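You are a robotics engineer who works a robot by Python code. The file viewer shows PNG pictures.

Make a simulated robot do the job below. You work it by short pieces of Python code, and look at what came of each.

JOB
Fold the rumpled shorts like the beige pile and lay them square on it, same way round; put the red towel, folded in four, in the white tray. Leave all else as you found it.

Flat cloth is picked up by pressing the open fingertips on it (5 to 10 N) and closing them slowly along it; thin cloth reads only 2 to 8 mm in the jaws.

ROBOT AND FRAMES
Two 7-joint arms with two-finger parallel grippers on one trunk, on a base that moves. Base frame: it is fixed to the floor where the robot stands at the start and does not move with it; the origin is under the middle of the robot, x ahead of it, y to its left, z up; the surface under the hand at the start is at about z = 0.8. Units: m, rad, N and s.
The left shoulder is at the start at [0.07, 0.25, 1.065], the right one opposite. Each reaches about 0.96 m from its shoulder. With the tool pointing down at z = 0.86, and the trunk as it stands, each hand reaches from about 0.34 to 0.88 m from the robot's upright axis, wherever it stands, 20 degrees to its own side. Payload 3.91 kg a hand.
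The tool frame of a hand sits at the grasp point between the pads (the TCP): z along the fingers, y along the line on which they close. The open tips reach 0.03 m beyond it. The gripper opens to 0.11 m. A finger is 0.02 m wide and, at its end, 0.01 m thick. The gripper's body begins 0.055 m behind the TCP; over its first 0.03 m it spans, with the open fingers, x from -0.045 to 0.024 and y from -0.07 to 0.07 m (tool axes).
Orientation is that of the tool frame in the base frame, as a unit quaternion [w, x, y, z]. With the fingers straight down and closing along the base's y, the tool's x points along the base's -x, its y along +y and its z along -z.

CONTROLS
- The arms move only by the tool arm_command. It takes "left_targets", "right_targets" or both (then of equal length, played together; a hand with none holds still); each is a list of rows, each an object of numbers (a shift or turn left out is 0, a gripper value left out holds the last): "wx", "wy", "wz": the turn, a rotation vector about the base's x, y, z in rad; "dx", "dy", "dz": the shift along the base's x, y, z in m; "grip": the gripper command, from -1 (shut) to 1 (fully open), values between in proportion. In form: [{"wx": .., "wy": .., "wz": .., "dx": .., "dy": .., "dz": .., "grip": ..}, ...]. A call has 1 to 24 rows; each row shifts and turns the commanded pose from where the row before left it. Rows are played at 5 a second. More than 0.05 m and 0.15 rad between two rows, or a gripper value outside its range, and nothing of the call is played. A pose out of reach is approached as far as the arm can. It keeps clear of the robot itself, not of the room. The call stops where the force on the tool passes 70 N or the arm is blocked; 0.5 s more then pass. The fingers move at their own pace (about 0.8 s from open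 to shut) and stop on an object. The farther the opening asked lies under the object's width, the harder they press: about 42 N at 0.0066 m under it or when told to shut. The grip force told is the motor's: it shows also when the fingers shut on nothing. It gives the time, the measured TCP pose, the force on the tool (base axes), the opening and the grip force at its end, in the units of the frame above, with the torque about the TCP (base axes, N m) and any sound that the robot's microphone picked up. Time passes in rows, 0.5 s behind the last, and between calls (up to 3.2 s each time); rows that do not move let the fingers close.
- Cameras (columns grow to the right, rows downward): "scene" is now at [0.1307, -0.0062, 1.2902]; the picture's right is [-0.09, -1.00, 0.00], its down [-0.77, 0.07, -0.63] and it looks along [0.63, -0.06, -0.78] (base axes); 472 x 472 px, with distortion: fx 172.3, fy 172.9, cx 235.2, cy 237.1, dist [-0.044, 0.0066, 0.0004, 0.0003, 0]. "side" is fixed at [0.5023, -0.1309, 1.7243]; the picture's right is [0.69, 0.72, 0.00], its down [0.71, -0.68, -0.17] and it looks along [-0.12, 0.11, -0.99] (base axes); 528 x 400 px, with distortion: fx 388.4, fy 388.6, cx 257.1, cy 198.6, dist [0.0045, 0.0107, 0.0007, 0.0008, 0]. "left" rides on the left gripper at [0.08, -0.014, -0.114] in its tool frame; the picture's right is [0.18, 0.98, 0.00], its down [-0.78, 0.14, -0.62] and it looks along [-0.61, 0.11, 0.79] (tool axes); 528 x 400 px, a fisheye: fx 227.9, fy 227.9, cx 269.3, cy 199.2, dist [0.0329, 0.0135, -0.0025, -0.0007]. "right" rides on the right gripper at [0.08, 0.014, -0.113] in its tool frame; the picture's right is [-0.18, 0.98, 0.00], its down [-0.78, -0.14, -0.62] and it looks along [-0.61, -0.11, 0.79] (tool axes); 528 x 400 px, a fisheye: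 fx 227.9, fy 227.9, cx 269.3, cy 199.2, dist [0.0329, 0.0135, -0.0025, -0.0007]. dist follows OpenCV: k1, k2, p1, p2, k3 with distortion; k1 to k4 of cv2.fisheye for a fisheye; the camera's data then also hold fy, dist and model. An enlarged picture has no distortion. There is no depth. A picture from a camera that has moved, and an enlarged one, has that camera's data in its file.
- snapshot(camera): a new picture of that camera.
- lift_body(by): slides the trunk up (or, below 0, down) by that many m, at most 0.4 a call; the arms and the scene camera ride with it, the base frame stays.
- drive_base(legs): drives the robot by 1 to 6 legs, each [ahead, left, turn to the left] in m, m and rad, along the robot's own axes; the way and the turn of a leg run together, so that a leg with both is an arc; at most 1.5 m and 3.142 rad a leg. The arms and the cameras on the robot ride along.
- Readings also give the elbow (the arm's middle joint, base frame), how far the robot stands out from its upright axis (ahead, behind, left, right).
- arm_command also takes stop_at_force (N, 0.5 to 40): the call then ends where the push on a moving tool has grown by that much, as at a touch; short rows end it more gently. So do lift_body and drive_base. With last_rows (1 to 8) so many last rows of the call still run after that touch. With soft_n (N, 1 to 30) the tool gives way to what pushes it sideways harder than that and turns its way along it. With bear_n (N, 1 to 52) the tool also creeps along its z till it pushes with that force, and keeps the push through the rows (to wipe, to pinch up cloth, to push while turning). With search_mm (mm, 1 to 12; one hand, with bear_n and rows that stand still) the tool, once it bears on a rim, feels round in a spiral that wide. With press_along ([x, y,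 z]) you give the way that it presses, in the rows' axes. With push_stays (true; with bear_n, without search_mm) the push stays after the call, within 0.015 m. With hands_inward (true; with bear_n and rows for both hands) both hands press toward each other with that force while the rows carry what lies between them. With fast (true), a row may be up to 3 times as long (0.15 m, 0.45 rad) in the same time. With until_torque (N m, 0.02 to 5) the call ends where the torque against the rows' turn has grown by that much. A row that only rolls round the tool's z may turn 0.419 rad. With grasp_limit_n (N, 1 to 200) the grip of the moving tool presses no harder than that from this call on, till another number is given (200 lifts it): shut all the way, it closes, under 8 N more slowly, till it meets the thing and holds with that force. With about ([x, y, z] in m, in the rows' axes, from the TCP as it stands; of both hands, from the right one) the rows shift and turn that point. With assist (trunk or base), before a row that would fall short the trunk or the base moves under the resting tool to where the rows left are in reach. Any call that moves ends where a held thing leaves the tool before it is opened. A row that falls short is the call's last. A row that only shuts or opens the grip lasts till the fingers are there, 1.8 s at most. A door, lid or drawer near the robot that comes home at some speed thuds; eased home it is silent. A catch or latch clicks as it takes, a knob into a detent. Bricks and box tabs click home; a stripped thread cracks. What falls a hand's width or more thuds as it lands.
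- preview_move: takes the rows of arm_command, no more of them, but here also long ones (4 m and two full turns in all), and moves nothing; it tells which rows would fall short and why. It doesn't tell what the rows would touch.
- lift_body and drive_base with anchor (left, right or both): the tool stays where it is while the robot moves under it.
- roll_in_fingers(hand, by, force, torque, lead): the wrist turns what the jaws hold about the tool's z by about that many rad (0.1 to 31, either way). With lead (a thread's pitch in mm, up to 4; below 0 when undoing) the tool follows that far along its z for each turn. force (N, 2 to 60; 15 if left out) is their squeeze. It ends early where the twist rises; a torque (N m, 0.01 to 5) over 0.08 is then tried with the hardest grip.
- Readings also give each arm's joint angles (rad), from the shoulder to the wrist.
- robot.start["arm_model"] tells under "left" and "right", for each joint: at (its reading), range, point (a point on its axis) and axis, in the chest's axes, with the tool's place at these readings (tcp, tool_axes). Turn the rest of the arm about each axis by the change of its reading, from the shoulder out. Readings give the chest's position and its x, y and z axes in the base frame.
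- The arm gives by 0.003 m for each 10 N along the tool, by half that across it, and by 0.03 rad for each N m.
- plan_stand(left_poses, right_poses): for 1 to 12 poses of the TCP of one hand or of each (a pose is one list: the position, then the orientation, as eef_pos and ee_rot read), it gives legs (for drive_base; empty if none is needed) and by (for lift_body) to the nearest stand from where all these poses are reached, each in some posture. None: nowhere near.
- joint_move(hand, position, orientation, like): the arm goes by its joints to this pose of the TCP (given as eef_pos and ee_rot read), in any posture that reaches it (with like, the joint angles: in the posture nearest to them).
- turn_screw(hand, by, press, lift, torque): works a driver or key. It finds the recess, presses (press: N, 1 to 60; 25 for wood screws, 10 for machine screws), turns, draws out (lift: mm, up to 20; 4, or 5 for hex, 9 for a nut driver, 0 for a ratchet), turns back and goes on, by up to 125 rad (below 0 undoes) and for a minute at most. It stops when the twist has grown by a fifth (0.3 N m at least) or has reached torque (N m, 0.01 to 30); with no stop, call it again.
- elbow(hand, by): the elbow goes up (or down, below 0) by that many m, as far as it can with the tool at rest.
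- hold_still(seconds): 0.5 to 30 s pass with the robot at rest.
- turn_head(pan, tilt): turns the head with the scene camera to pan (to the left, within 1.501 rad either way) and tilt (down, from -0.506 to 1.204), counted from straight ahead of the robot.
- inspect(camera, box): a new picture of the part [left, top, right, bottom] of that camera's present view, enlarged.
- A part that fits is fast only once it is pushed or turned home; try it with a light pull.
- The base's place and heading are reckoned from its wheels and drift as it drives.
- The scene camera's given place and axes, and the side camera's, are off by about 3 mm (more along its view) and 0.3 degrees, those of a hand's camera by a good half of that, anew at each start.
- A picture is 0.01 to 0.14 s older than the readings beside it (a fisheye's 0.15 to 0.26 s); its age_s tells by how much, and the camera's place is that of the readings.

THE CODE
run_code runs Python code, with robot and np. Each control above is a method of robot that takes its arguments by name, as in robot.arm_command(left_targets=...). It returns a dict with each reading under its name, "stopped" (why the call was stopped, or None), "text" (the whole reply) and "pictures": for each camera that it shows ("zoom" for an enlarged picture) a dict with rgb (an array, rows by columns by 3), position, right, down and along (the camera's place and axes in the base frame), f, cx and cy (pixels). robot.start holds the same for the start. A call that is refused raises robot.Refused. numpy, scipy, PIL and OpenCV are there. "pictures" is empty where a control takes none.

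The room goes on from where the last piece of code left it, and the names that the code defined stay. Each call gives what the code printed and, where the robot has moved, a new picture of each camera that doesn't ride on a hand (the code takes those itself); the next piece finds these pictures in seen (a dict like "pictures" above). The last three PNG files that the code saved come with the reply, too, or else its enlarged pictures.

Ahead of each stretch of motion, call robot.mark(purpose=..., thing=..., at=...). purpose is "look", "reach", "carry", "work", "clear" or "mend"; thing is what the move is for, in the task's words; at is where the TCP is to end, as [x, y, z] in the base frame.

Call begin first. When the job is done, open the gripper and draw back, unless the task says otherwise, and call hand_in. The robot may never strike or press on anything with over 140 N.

Request:
begin()

```text
The code runs in /workdir/runs/start0.
time_s: 0.0
left_eef_pos: [0.5225, 0.3125, 1.0345]
left_ee_rot: [-0.001, -0.002, 1.0, -0.002]
left_force: [0.0, 0.0, 0.0]
left_moment: [0.0, 0.0, 0.0]
left_grip_width: 0.11
left_grasp_force: 0.0
left_joint angles: [1.529, 0.977, -1.072, 1.901, 1.709, -2.012, 0.953]
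left_elbow: [0.3089, 0.572, 1.065]
right_eef_pos: [0.4697, -0.1761, 0.9869]
right_ee_rot: [-0.004, 0.003, 1.0, -0.003]
right_force: [0.0, 0.0, 0.0]
right_moment: [0.0, 0.0, 0.0]
right_grip_width: 0.11
right_grasp_force: 0.1
right_joint angles: [1.395, 0.714, -1.025, 2.098, -1.464, 2.014, -1.766]
right_elbow: [0.3799, -0.4992, 1.0199]
trunk travel left (down, up): [-0.5, 0.44]
robot x, y, heading: [0.0004, -0.0036, 0.001]
stands out: [0.58, 0.29, 0.65, 0.58]
chest position: [0.004, 0.0005, 1.0646]
chest axes: [[1.0, 0.0, -0.0037], [0.0, 1.0, -0.0004], [0.0037, 0.0004, 1.0]]
head pan, tilt: [-0.089, 0.887]
at 0 s; pictures: scene, side
```

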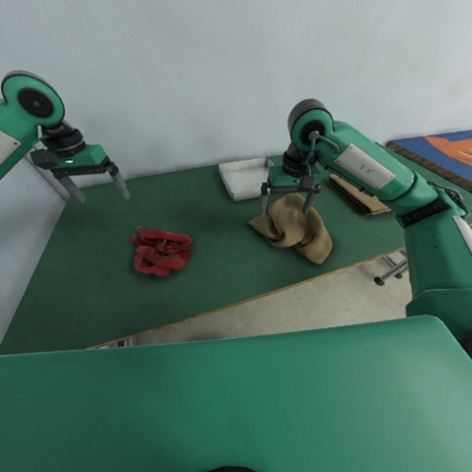

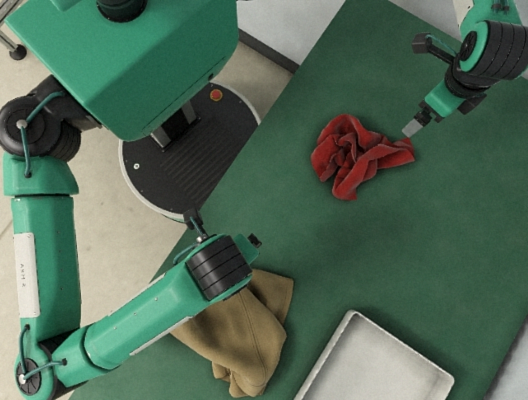

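```python
import numpy as np, cv2
from PIL import Image
print(robot.start.keys())
for k,v in robot.start.items():
    if k not in('pictures','text'): print(k,v)
P={}
for c in ['scene','side','left','right']:
    r=robot.snapshot(camera=c)
    p=r['pictures'][c]; P[c]=p
    print(c,{k:v for k,v in p.items() if k!='rgb'})
def save(name,rgb,s=2):
    Image.fromarray(cv2.resize(rgb,None,fx=s,fy=s,interpolation=cv2.INTER_CUBIC)).save(name)
save('scene.png',P['scene']['rgb']);save('left.png',P['left']['rgb']);save('right.png',P['right']['rgb'])
```

```text
dict_keys(['stopped', 'text', 'time_s', 'left_eef_pos', 'left_ee_rot', 'left_force', 'left_moment', 'left_grip_width', 'left_grasp_force', 'left_joint angles', 'left_elbow', 'right_eef_pos', 'right_ee_rot', 'right_force', 'right_moment', 'right_grip_width', 'right_grasp_force', 'right_joint angles', 'right_elbow', 'trunk travel left (down, up)', 'robot x, y, heading', 'stands out', 'chest position', 'chest axes', 'head pan, tilt', 'pictures', 'arm_model'])
stopped None
time_s 0.0
left_eef_pos [0.5225, 0.3125, 1.0345]
left_ee_rot [-0.001, -0.002, 1.0, -0.002]
left_force [0.0, 0.0, 0.0]
left_moment [0.0, 0.0, 0.0]
left_grip_width 0.11
left_grasp_force 0.0
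left_joint angles [1.529, 0.977, -1.072, 1.901, 1.709, -2.012, 0.953]
left_elbow [0.3089, 0.572, 1.065]
right_eef_pos [0.4697, -0.1761, 0.9869]
right_ee_rot [-0.004, 0.003, 1.0, -0.003]
right_force [0.0, 0.0, 0.0]
right_moment [0.0, 0.0, 0.0]
right_grip_width 0.11
right_grasp_force 0.1
right_joint angles [1.395, 0.714, -1.025, 2.098, -1.464, 2.014, -1.766]
right_elbow [0.3799, -0.4992, 1.0199]
trunk travel left (down, up) [-0.5, 0.44]
robot x, y, heading [0.0004, -0.0036, 0.001]
stands out [0.58, 0.29, 0.65, 0.58]
chest position [0.004, 0.0005, 1.0646]
chest axes [[1.0, 0.0, -0.0037], [0.0, 1.0, -0.0004], [0.0037, 0.0004, 1.0]]
head pan, tilt [-0.089, 0.887]
arm_model {'left': {'at': [1.52908, 0.97651, -1.07111, 1.90154, 1.7078, -2.01306, 0.95365], 'range': [[-1.15192, 2.96706], [-0.40143, 2.56563], [-2.56563, 2.56563], [0.03491, 2.51327], [-2.86234, 2.86234], [-2.00713, 2.00713], [-3.00197, 3.00197]], 'point': [[0.066, 0.1739, 0.0007], [0.066, 0.2495, 0.0007], [0.1332, 0.349, -0.0018], [0.3047, 0.5711, 0.0013], [0.3821, 0.4967, 0.0552], [0.5136, 0.312, 0.1642], [0.514, 0.3119, 0.1092]], 'axis': [[0.0, -1.0, -0.0004], [0.038, -0.0004, 0.9993], [-0.5595, -0.8286, 0.0209], [0.3634, -0.2679, -0.8923], [-0.5229, 0.734, -0.4333], [-0.8134, -0.5816, -0.0036], [-0.0063, 0.0027, 1.0]], 'slides': [False, False, False, False, False, False, False], 'tcp': [0.5148, 0.3115, -0.0258], 'tool_axes': [[-1.0, -0.0035, -0.0063], [-0.0035, 1.0, -0.0027], [0.0063, -0.0027, -1.0]]}, 'right': {'at': [1.39382, 0.71384, -1.02381, 2.09719, -1.46451, 2.01428, -1.76592], 'range': [[-1.15192, 2.96706], [-0.40143, 2.56563], [-2.56563, 2.56563], [0.03491, 2.51327], [-2.86234, 2.86234], [-2.00713, 2.00713], [-3.00197, 3.00197]], 'point': [[0.066, -0.1749, 0.0005], [0.066, -0.2505, 0.0005], [0.1554, -0.329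, -0.0152], [0.3766, -0.4995, -0.0434], [0.4172, -0.3993, 0.0089], [0.4625, -0.1761, 0.1159], [0.4624, -0.1764, 0.0609]], 'axis': [[0.0, -1.0, -0.0004], [-0.1724, 0.0004, -0.985], [0.7445, -0.6547, -0.1306], [-0.1883, -0.3935, 0.8998], [0.1798, 0.8869, 0.4255], [-0.9801, 0.1987, -0.0002], [-0.0006, -0.004, -1.0]], 'slides': [False, False, False, False, False, False, False], 'tcp': [0.4623, -0.1769, -0.0741], 'tool_axes': [[-1.0, 0.005, 0.0006], [0.005, 1.0, -0.004], [-0.0006, -0.004, -1.0]]}}
scene {'position': array([ 0.1307, -0.0062,  1.2902]), 'right': array([-8.97e-02, -9.96e-01,  8.00e-04]), 'down': array([-0.7744,  0.0692, -0.6289]), 'along': array([ 0.6264, -0.057 , -0.7774]), 'f': 172.3, 'cx': 235.2, 'cy': 237.1, 'fy': 172.9, 'dist': array([-0.044 ,  0.0066,  0.0004,  0.0003,  0.    ]), 'model': 'radial', 'age_s': 0.097}
side {'position': array([ 0.5023, -0.1309,  1.7243]), 'right': array([0.6914, 0.7225, 0.    ]), 'down': array([ 0.7124, -0.6818, -0.1663]), 'along': array([-0.1201,  0.1149, -0.9861]), 'f': 388.4, 'cx': 257.1, 'cy': 198.6, 'fy': 388.6, 'dist': array([0.0045, 0.0107, 0.0007, 0.0008, 0.    ]), 'model': 'radial', 'age_s': 0.101}
left {'position': array([0.4429, 0.2993, 1.1478]), 'right': array([-0.1825,  0.9833, -0.0019]), 'down': array([0.7752, 0.1451, 0.6148]), 'along': array([ 0.6047,  0.1107, -0.7886]), 'f': 227.9, 'cx': 269.3, 'cy': 199.2, 'fy': 227.9, 'dist': array([ 0.0329,  0.0135, -0.0025, -0.0007]), 'model': 'fisheye', 'age_s': 0.219}
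right {'position': array([ 0.3906, -0.161 ,  1.1006]), 'right': array([ 0.1824,  0.9832, -0.0045]), 'down': array([ 0.7791, -0.1417,  0.6106]), 'along': array([ 0.5997, -0.1148, -0.7919]), 'f': 227.9, 'cx': 269.3, 'cy': 199.2, 'fy': 227.9, 'dist': array([ 0.0329,  0.0135, -0.0025, -0.0007]), 'model': 'fisheye', 'age_s': 0.245}
at 0 s; pictures: scene.png, left.png, right.png
```

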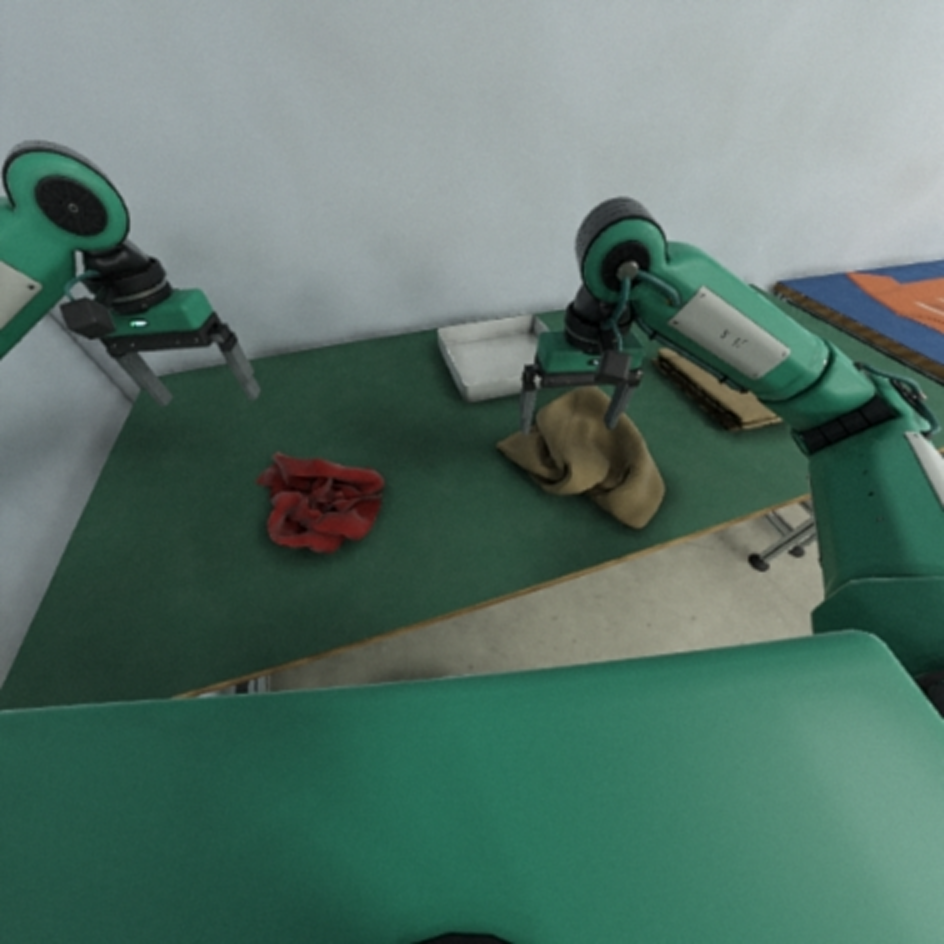

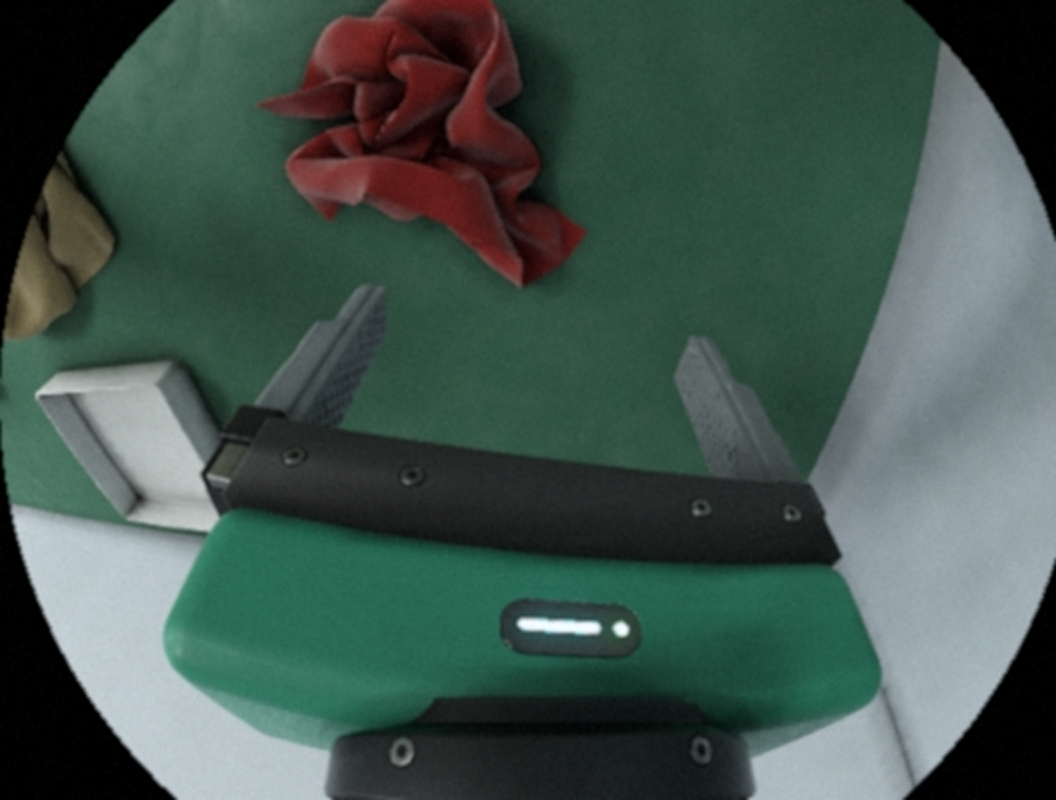

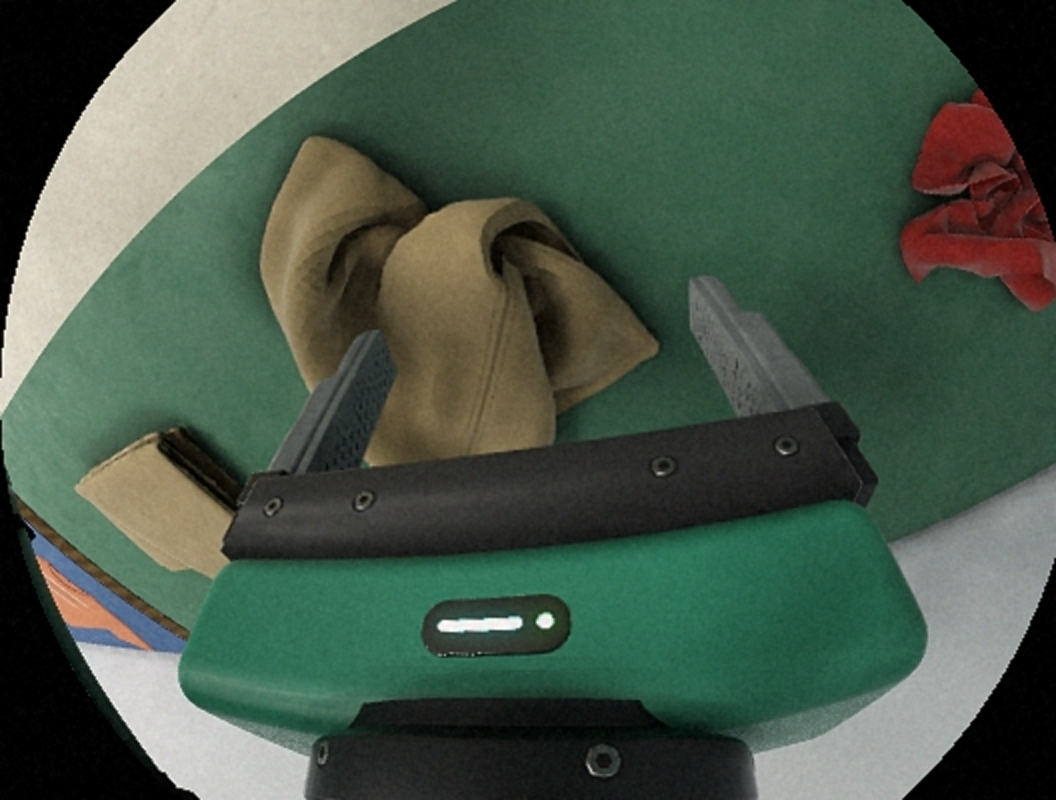

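```python
def R_of(p): return np.stack([p['right'],p['down'],p['along']],0).astype(float)
def orthoR(p):
    U,S,Vt=np.linalg.svd(R_of(p)); return U@Vt
def project(p,X):
    X=np.asarray(X,float); sh=X.shape[:-1]
    c=(X.reshape(-1,3)-p['position'])@orthoR(p).T
    fx=p['f'];fy=p.get('fy',fx); d=p.get('dist',None); m=p.get('model',None)
    if m=='fisheye':
        r=np.hypot(c[:,0],c[:,1]); th=np.arctan2(r,c[:,2])
        td=th*(1+d[0]*th**2+d[1]*th**4+d[2]*th**6+d[3]*th**8)
        s=td/np.maximum(r,1e-9); x=c[:,0]*s;y=c[:,1]*s
        bad=th>1.45
    else:
        z=np.maximum(c[:,2],1e-6)
        x=c[:,0]/z;y=c[:,1]/z; bad=c[:,2]<1e-3
        if d is not None and np.any(d):
            r2=x*x+y*y; bad=bad|(r2>5)
            k=1+d[0]*r2+d[1]*r2**2+d[4]*r2**3
            x,y=x*k+2*d[2]*x*y+d[3]*(r2+2*x*x), y*k+d[2]*(r2+2*y*y)+2*d[3]*x*y
    uv=np.stack([fx*x+p['cx'],fy*y+p['cy']],-1); uv[bad]=-1e4
    return uv.reshape(sh+(2,))
def ray(p,uv):
    uv=np.asarray(uv,float).reshape(-1,1,2)
    K=np.array([[p['f'],0,p['cx']],[0,p.get('fy',p['f']),p['cy']],[0,0,1]])
    d=p.get('dist',None)
    if p.get('model')=='fisheye':
        x=(uv[:,0,0]-p['cx'])/p['f'];y=(uv[:,0,1]-p['cy'])/p.get('fy',p['f'])
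        td=np.hypot(x,y); th=td.copy()
        for _ in range(30): th=td/(1+d[0]*th**2+d[1]*th**4+d[2]*th**6+d[3]*th**8)
        s=np.sin(th)/np.maximum(td,1e-9); c=np.stack([x*s,y*s,np.cos(th)],-1)
    else:
        if d is None: d=np.zeros(5)
        n=cv2.undistortPointsIter(uv,K,np.array(d,float),None,None,(3,100,1e-10)).reshape(-1,2)
        c=np.c_[n,np.ones(len(n))]
    c/=np.linalg.norm(c,axis=1,keepdims=True)
    return c@orthoR(p)
def onz(p,uv,z):
    r=ray(p,uv); t=(z-p['position'][2])/r[:,2]
    return p['position']+r*t[:,None]
def tri(*obs):
    A=np.zeros((3,3));b=np.zeros(3);L=[]
    for p,uv in obs:
        r=ray(p,uv)[0];M=np.eye(3)-np.outer(r,r);A+=M;b+=M@p['position'];L.append((M,p['position']))
    X=np.linalg.solve(A,b)
    return X.round(4),[round(float(np.linalg.norm(M@(X-o))),4) for M,o in L]
def ortho(p,x0,x1,y0,y1,z=0.8,res=0.001,grid=0.1,name=None,gain=1.0):
    # image: up=+x, left=+y
    xs=np.arange(x1,x0,-res);ys=np.arange(y1,y0,-res)
    Xg,Yg=np.meshgrid(xs,ys,indexing='ij')
    uv=project(p,np.stack([Xg,Yg,np.full_like(Xg,z)],-1)).astype(np.float32)
    im=cv2.remap(p['rgb'],uv[...,0],uv[...,1],cv2.INTER_CUBIC)
    im=np.clip(im.astype(float)*gain,0,255).astype(np.uint8)
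    if grid:
        ov=im.copy()
        for x in np.arange(np.ceil(x0/grid)*grid,x1,grid):
            r=int(round((x1-x)/res));cv2.line(ov,(0,r),(im.shape[1],r),(255,255,0),1)
        for y in np.arange(np.ceil(y0/grid)*grid,y1,grid):
            c=int(round((y1-y)/res));cv2.line(ov,(c,0),(c,im.shape[0]),(255,255,0),1)
        im=cv2.addWeighted(im,0.75,ov,0.25,0)
        for x in np.arange(np.ceil(x0/grid)*grid,x1,grid):
            r=int(round((x1-x)/res));cv2.putText(im,'%.2f'%x,(2,r-2),0,0.42,(255,255,0),1)
        for y in np.arange(np.ceil(y0/grid)*grid,y1,grid):
            c=int(round((y1-y)/res));cv2.putText(im,'%.2f'%y,(c+2,12),0,0.42,(255,255,0),1)
    if name: Image.fromarray(im).save(name)
    return im
ortho(P['scene'],0,1.2,-1.2,0.8,res=0.0016,name='o1.png');ortho(P['side'],0,1.2,-1.2,0.8,res=0.0016,name='o2.png');ortho(P['right'],0,1.2,-1.2,0.8,res=0.0016,name='o3.png')
```

```text
at 0 s; pictures: o1.png, o2.png, o3.png
```

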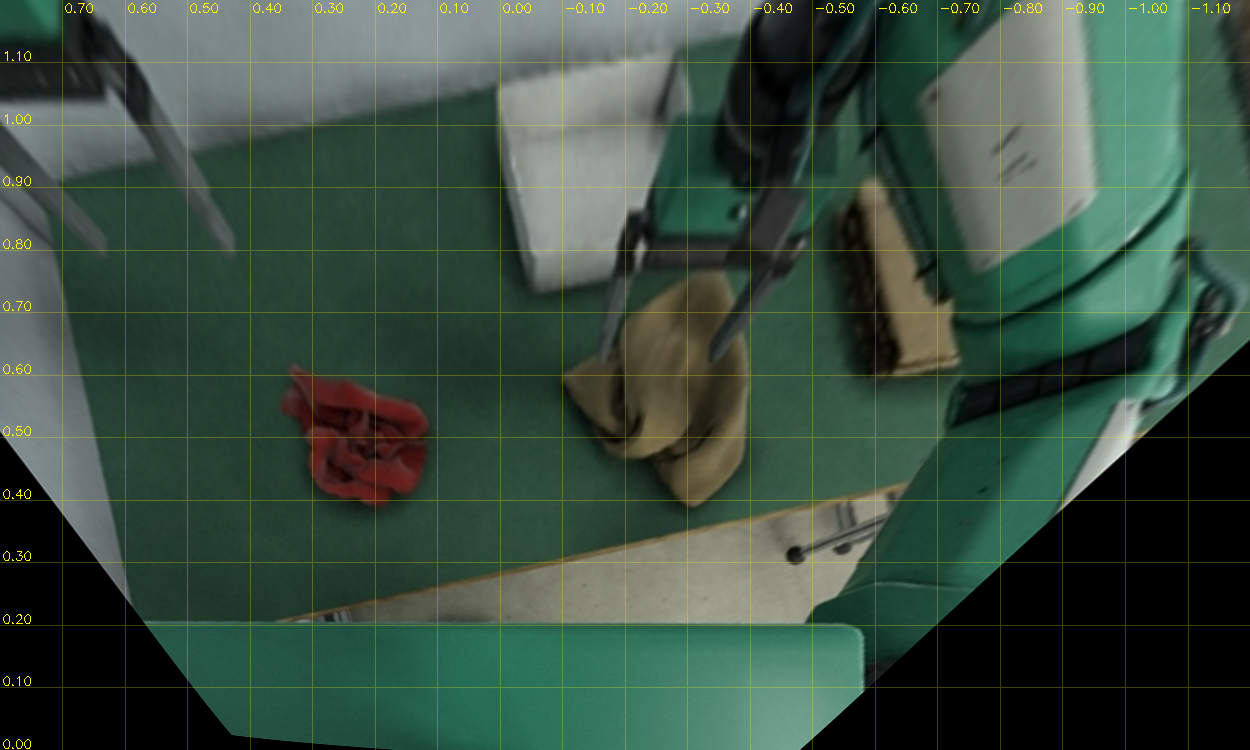

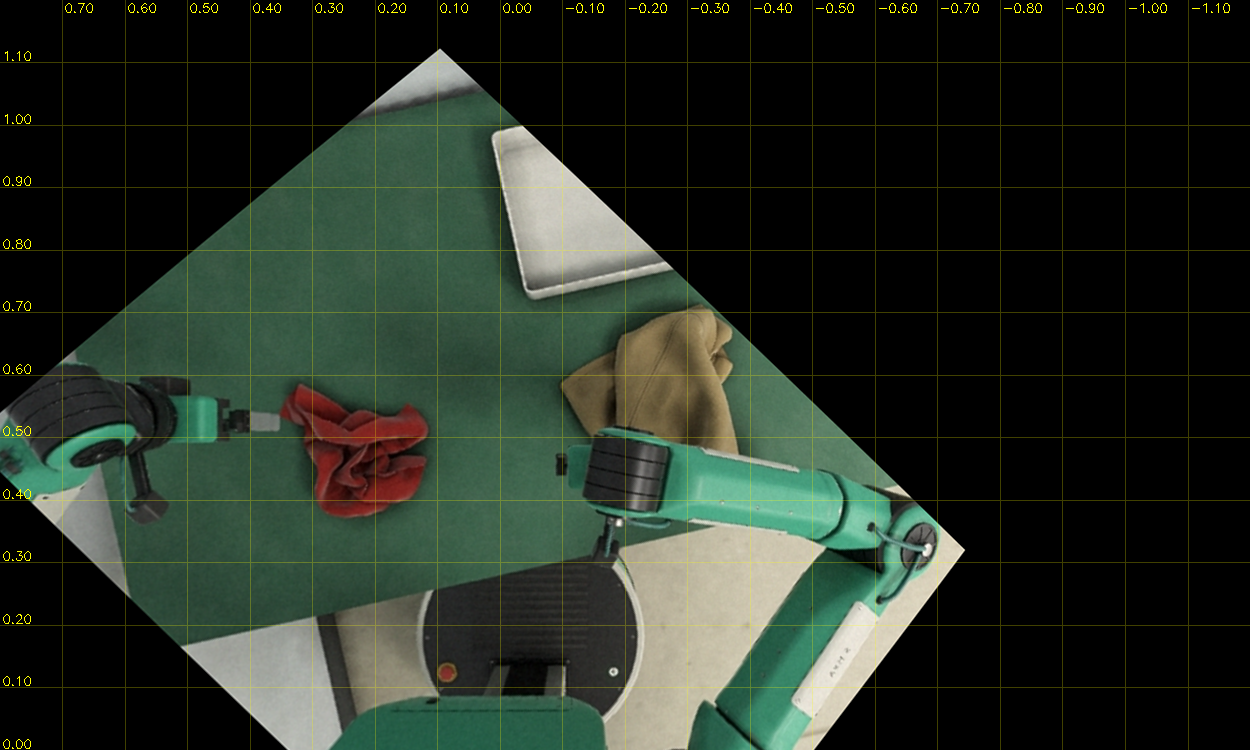

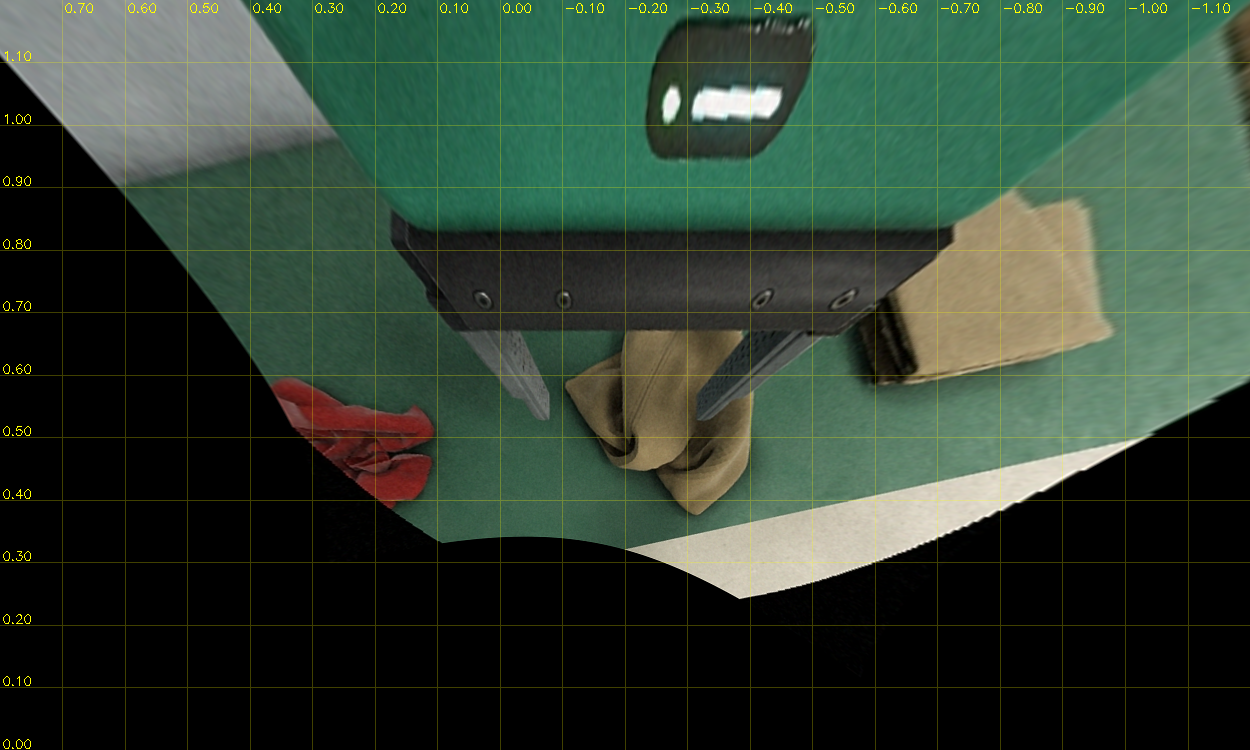

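```python
def insp(cam,box,name=None):
    r=robot.inspect(camera=cam,box=[int(b) for b in box]); p=r['pictures']['zoom']
    if name: Image.fromarray(p['rgb']).save(name)
    return p
z1=insp('right',[20,180,150,310],'z1.png'); print({k:v for k,v in z1.items() if k!='rgb'},z1['rgb'].shape)
z2=insp('side',[160,250,310,400],'z2.png')
z3=insp('scene',[310,150,410,230],'z3.png')
```

```text
{'position': array([ 0.3906, -0.161 ,  1.1006]), 'right': array([ 0.1824,  0.9832, -0.0045]), 'down': array([ 0.7791, -0.1417,  0.6106]), 'along': array([ 0.5997, -0.1148, -0.7919]), 'f': 231.9, 'cx': 497.1, 'cy': 30.6, 'age_s': 0.245} (528, 528, 3)
at 0 s; pictures: z1.png, z2.png, z3.png
```

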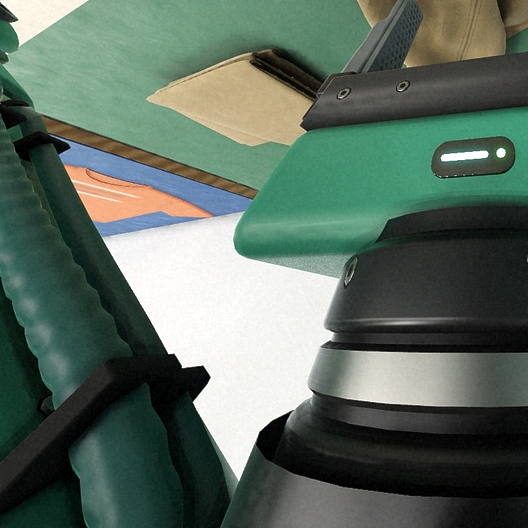

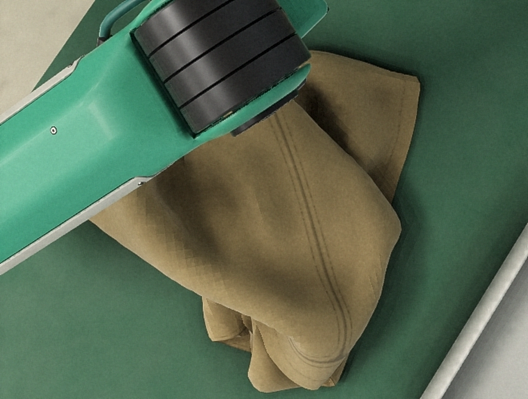

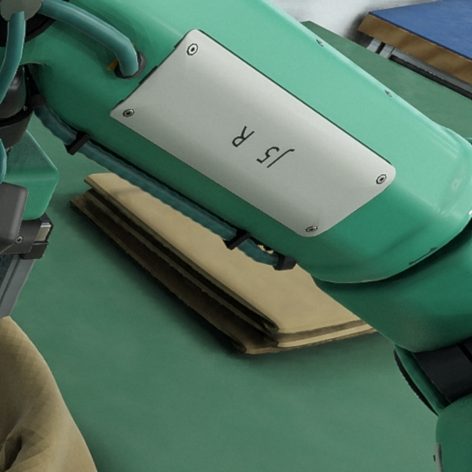

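```python
z1=insp('right',[35,205,120,295],'z1.png'); print({k:v for k,v in z1.items() if k!='rgb'},z1['rgb'].shape)
z2=insp('right',[120,55,340,240],'z2.png')
z3=insp('scene',[240,180,340,275],'z3.png')
```

```text
{'position': array([ 0.3906, -0.161 ,  1.1006]), 'right': array([ 0.1824,  0.9832, -0.0045]), 'down': array([ 0.7791, -0.1417,  0.6106]), 'along': array([ 0.5997, -0.1148, -0.7919]), 'f': 590.5, 'cx': 972.4, 'cy': 56.4, 'age_s': 0.245} (528, 528, 3)
at 0 s; pictures: z1.png, z2.png, z3.png
```

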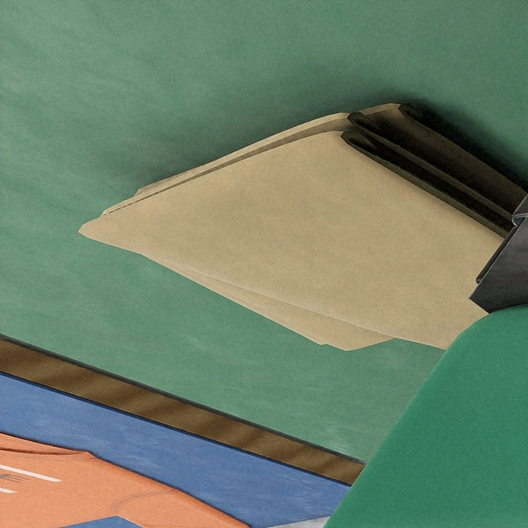

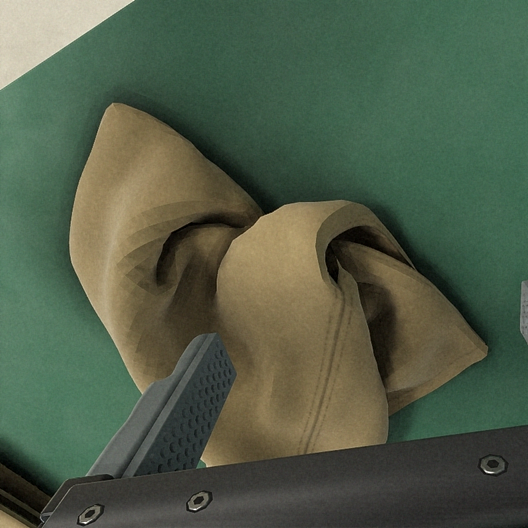

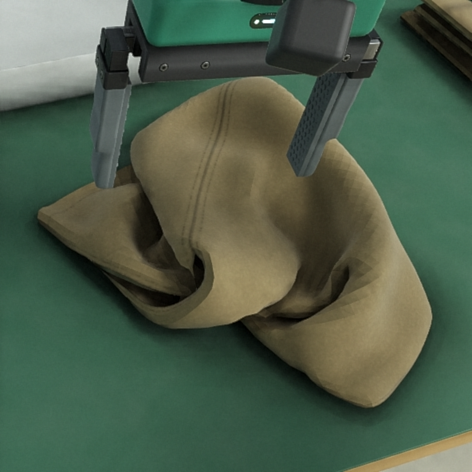

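```python
z1=insp('right',[68,208,122,250],'z1.png')
z2=insp('scene',[325,170,395,220],'z2.png')
z3=insp('right',[35,205,120,295]); ortho(z3,0.5,1.0,-1.05,-0.45,z=0.83,res=0.0006,name='z3.png',grid=0.05)
im=cv2.resize(np.clip((z1['rgb']/255.)**0.55*255,0,255).astype(np.uint8),None,fx=2,fy=2,interpolation=cv2.INTER_CUBIC);Image.fromarray(im).save('z1.png')
im=cv2.resize(np.clip((z2['rgb']/255.)**0.55*255,0,255).astype(np.uint8),None,fx=2,fy=2,interpolation=cv2.INTER_CUBIC);Image.fromarray(im).save('z2.png')
```

```text
at 0 s; pictures: z3.png, z1.png, z2.png
```

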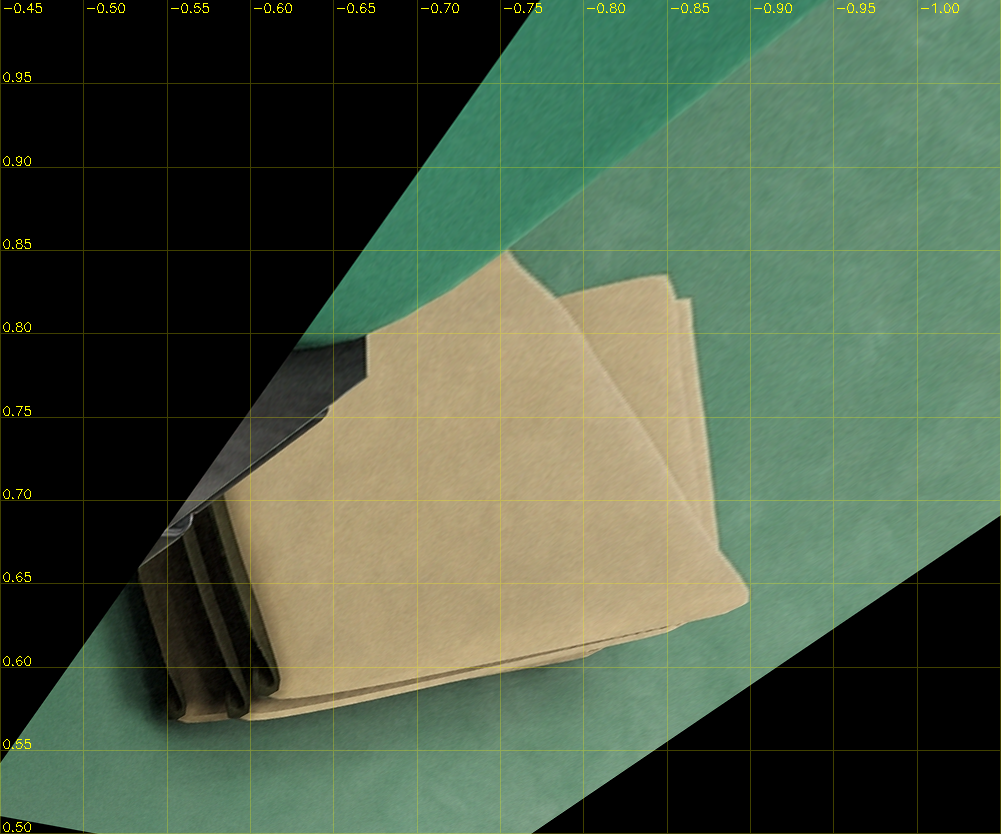

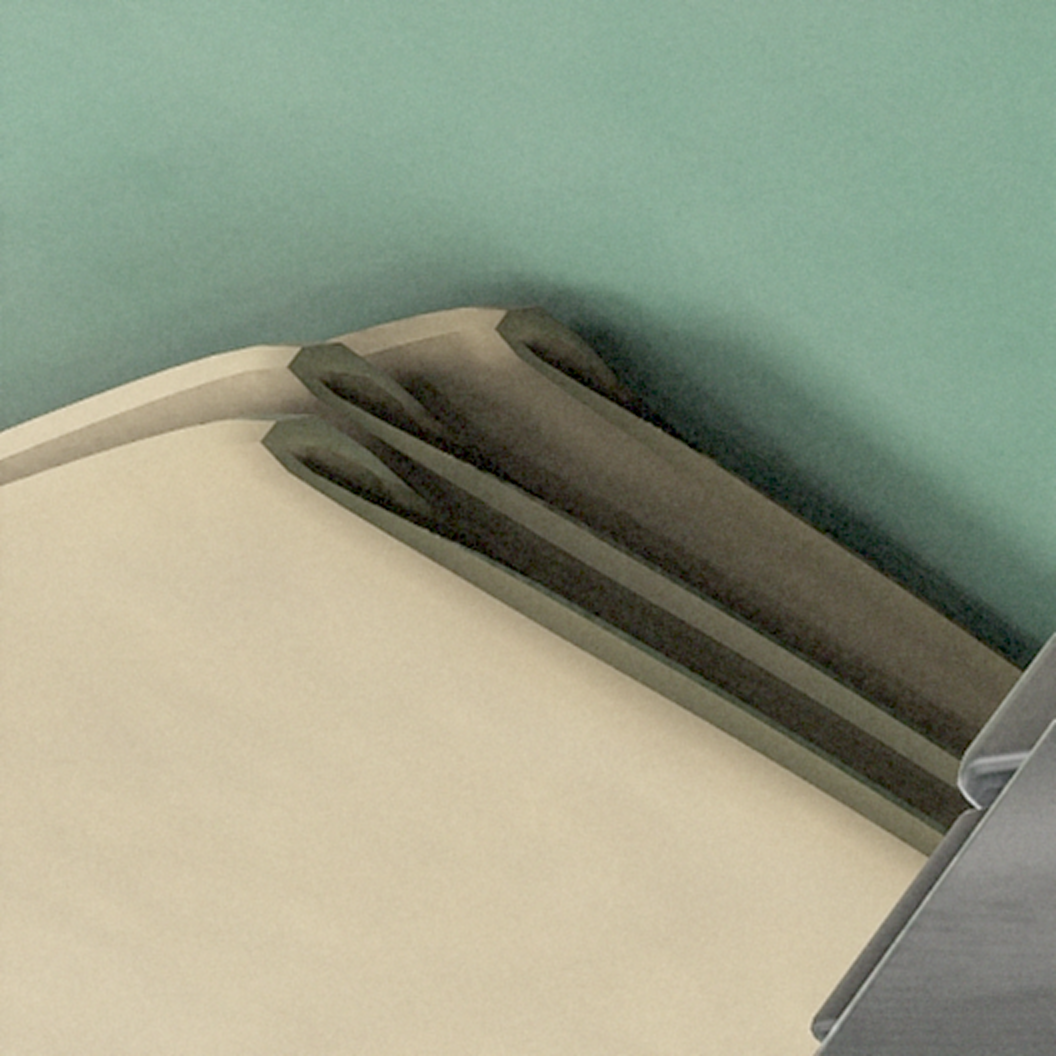

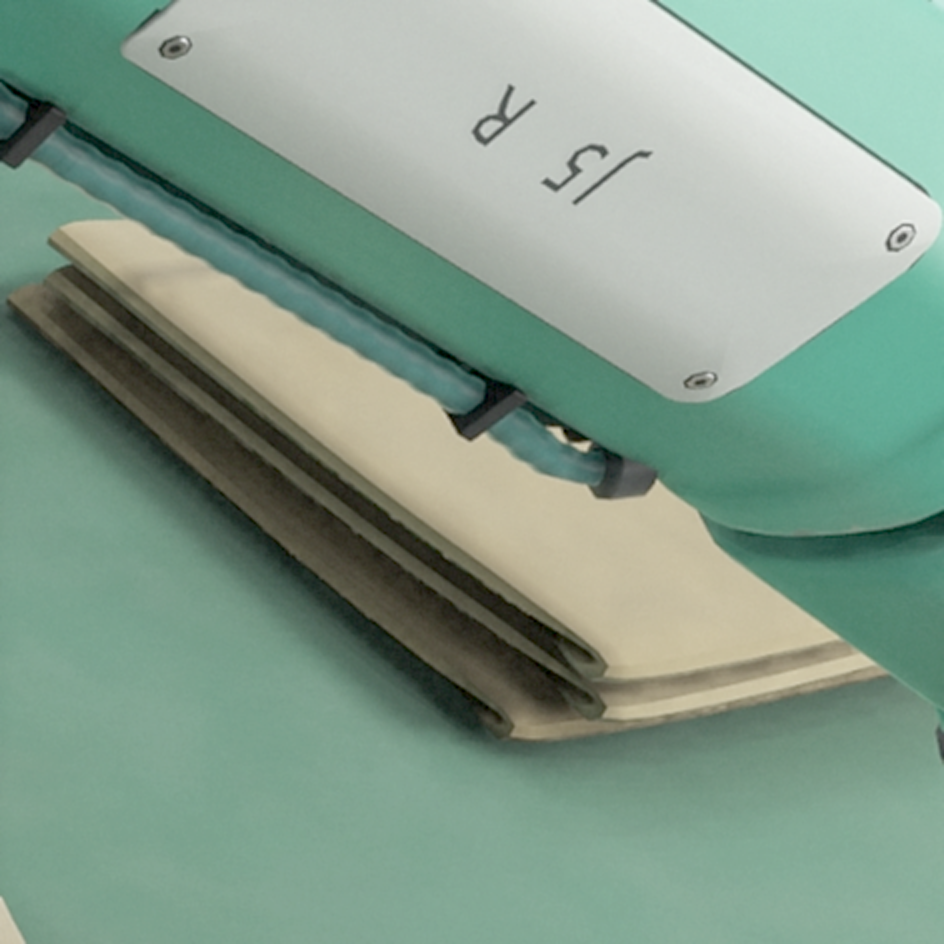

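```python
from scipy.spatial.transform import Rotation as Rot, Slerp
TH=np.radians(12.3)
R0=np.array([[-1,0,0],[0,1,0],[0,0,-1.]])
def ori(yaw=0,pitch=0,roll=0):
    # degrees. yaw about base z; pitch>0: fingers lean to point ahead (away from hand camera); roll>0: fingers point to the left
    return Rot.from_euler('z',yaw,degrees=True)*Rot.from_euler('y',-pitch,degrees=True)*Rot.from_euler('x',roll,degrees=True)*Rot.from_matrix(R0)
def q2R(q): return Rot.from_quat([q[1],q[2],q[3],q[0]])
def R2q(R):
    q=R.as_quat(); return [float(q[3]),float(q[0]),float(q[1]),float(q[2])]
S=dict(robot.start); GR={'left':1.0,'right':1.0}
def upd(r):
    for k,v in r.items():
        if k not in('pictures',): S[k]=v
    return r
def pos(h): return np.array(S[h+'_eef_pos'],float)
def rot(h): return q2R(S[h+'_ee_rot'])
def g_of(w): return float(np.clip(w/0.055-1,-1,1))
def status(r=None):
    print('t',S['time_s'],'stopped:',S.get('stopped'))
    for h in('left','right'):
        R=rot(h).as_matrix()
        print(h,pos(h).round(4),'z',R[:,2].round(2),'y',R[:,1].round(2),'F',S[h+'_force'],'w',S[h+'_grip_width'],'gf',S[h+'_grasp_force'],'q',S[h+'_joint angles'])
def mkrows(paths,step=0.04,astep=0.12,ns=None,start=None):
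    # paths: {hand:[(pos,R,grip),...]} equal lengths; None entries keep the last value
    hs=list(paths); n=len(paths[hs[0]]); rows={h:[] for h in hs}
    cur={h:(pos(h),rot(h),GR[h]) for h in hs}
    if start: cur.update(start)
    for i in range(n):
        tg={};m=1
        for h in hs:
            w=list(paths[h][i])+[None]*3; p,R,g=w[:3]
            p=cur[h][0] if p is None else np.array(p,float); R=cur[h][1] if R is None else R; g=cur[h][2] if g is None else g
            tg[h]=(p,R,g)
            st=step[i] if hasattr(step,'__len__') else step
            m=max(m,int(np.ceil(np.linalg.norm(p-cur[h][0])/st-1e-6)),int(np.ceil((R*cur[h][1].inv()).magnitude()/astep-1e-6)))
        if ns and ns[i]: m=max(m,ns[i])
        for h in hs:
            d=(tg[h][0]-cur[h][0])/m; w=(tg[h][1]*cur[h][1].inv()).as_rotvec()/m
            for k in range(m):
                g=cur[h][2]+(tg[h][2]-cur[h][2])*(k+1)/m
                rows[h].append(dict(dx=float(d[0]),dy=float(d[1]),dz=float(d[2]),wx=float(w[0]),wy=float(w[1]),wz=float(w[2]),grip=float(np.clip(g,-1,1))))
            cur[h]=tg[h]
    return rows
def play(rows,**kw):
    hs=list(rows); n=len(rows[hs[0]]); k=int(np.ceil(n/24)); c=int(np.ceil(n/k))
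    for i in range(0,n,c):
        r=upd(robot.arm_command(**{h+'_targets':rows[h][i:i+c] for h in hs},**kw))
        for h in hs: GR[h]=rows[h][i:i+c][-1].get('grip',GR[h])
        if r['stopped']:
            print('STOPPED:',r['stopped']); break
    return r
def go(left=None,right=None,step=0.04,astep=0.12,ns=None,**kw):
    paths={h:p for h,p in(('left',left),('right',right)) if p is not None}
    return play(mkrows(paths,step,astep,ns),**kw)
def prev(left=None,right=None):
    paths={h:p for h,p in(('left',left),('right',right)) if p is not None}
    rows=mkrows(paths,9,9)
    r=robot.preview_move(**{h+'_targets':rows[h] for h in rows}); print(r['text']); return r
def snap(c): return robot.snapshot(camera=c)['pictures'][c]
prev(right=[([0.60,-0.62,1.08],ori(-25,0),1)])
prev(right=[([0.60,-0.62,1.05],ori(-25,0),1)])
```

```text
every row is in reach
every row is in reach
at 0 s; pictures: scene, side
```

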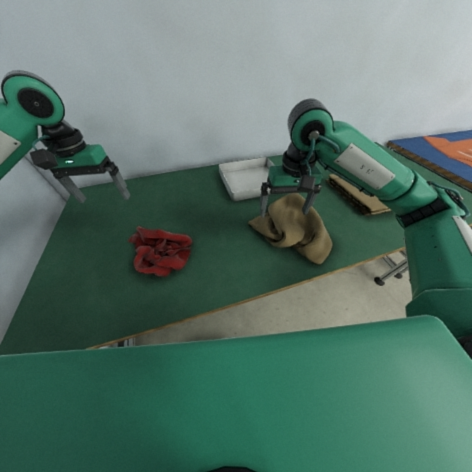

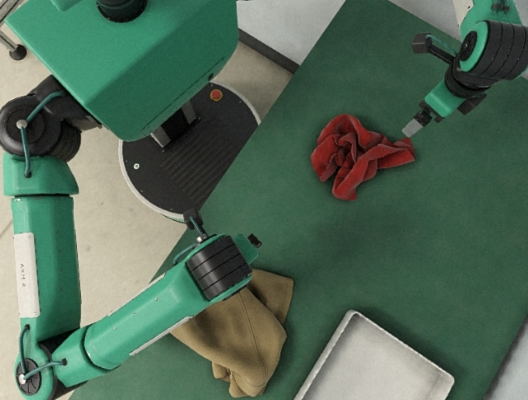

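```python
tgt=[([0.655,-0.655,1.085],ori(-25,5),1)]
r=prev(right=tgt)
if 'every row is in reach' in r['text']:
    robot.mark(purpose='look',thing='beige pile',at=[0.655,-0.655,1.085])
    go(right=tgt,step=0.045); status()
    pr=snap('right'); save('right.png',pr['rgb'])
    ortho(pr,0.5,1.0,-1.0,-0.4,z=0.84,res=0.0006,name='o1.png',grid=0.05)
```

```text
every row is in reach
t 3.0 stopped: None
left [0.5221 0.3114 1.035 ] z [-0. -0. -1.] y [-0.  1. -0.] F [0.1, 0.2, -0.3] w 0.11 gf 0.0 q [1.531, 0.977, -1.073, 1.902, 1.71, -2.012, 0.953]
right [ 0.6535 -0.6565  1.0853] z [ 0.08 -0.03 -1.  ] y [0.42 0.91 0.01] F [0.1, 0.3, -0.2] w 0.11 gf 0.0 q [1.833, 0.969, -1.351, 0.81, -1.785, 1.901, -2.902]
at 3 s; pictures: scene, side, right.png, o1.png
```

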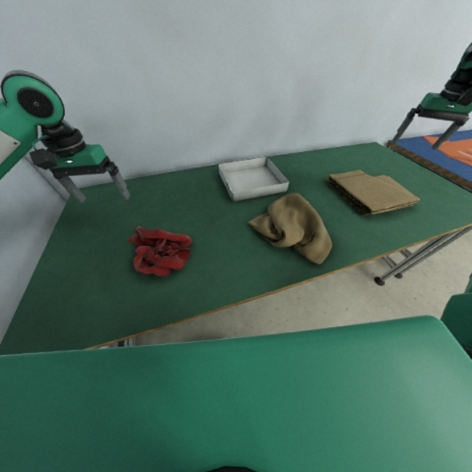

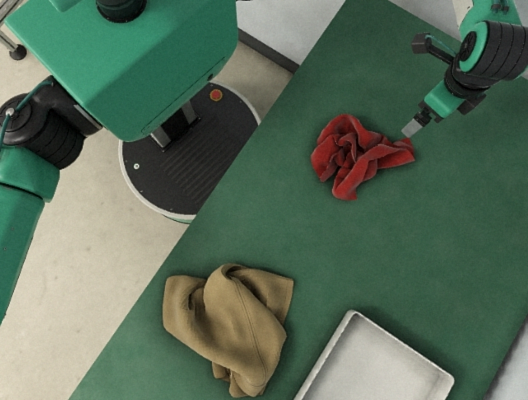

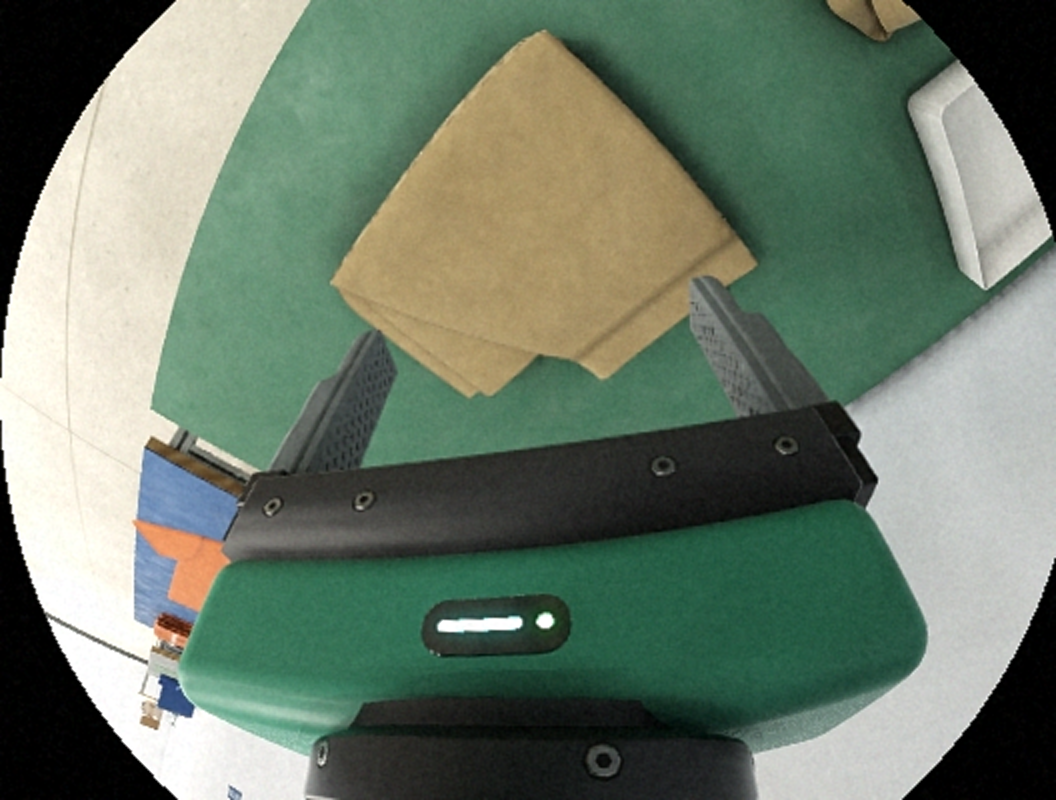

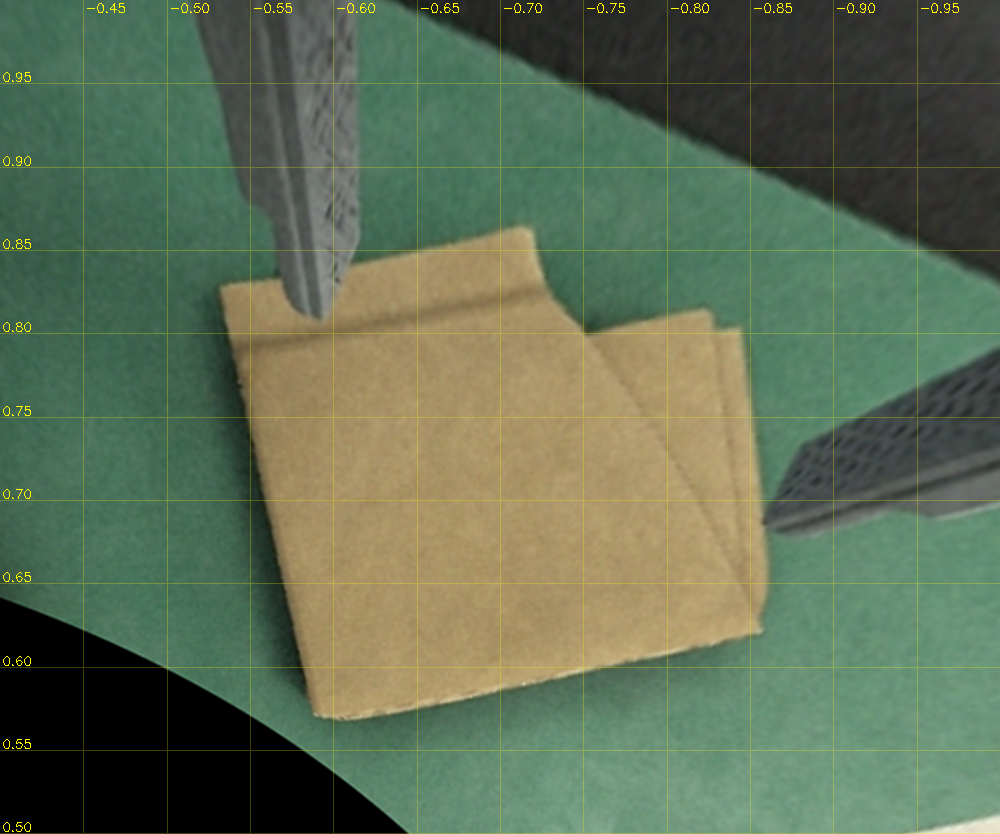

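```python
pz_r=insp('right',[160,5,385,210]); pz_s=insp('scene',[322,160,424,225])
def gam(rgb,g=0.7,s=2): return cv2.resize(np.clip((rgb/255.)**g*255,0,255).astype(np.uint8),None,fx=s,fy=s,interpolation=cv2.INTER_CUBIC)
Image.fromarray(gam(pz_r['rgb'],1)).save('z1.png');Image.fromarray(gam(pz_s['rgb'])).save('z2.png')
pz_s2=insp('scene',[365,165,425,220]);Image.fromarray(gam(pz_s2['rgb'])).save('z3.png')
```

```text
at 3 s; pictures: z1.png, z2.png, z3.png
```

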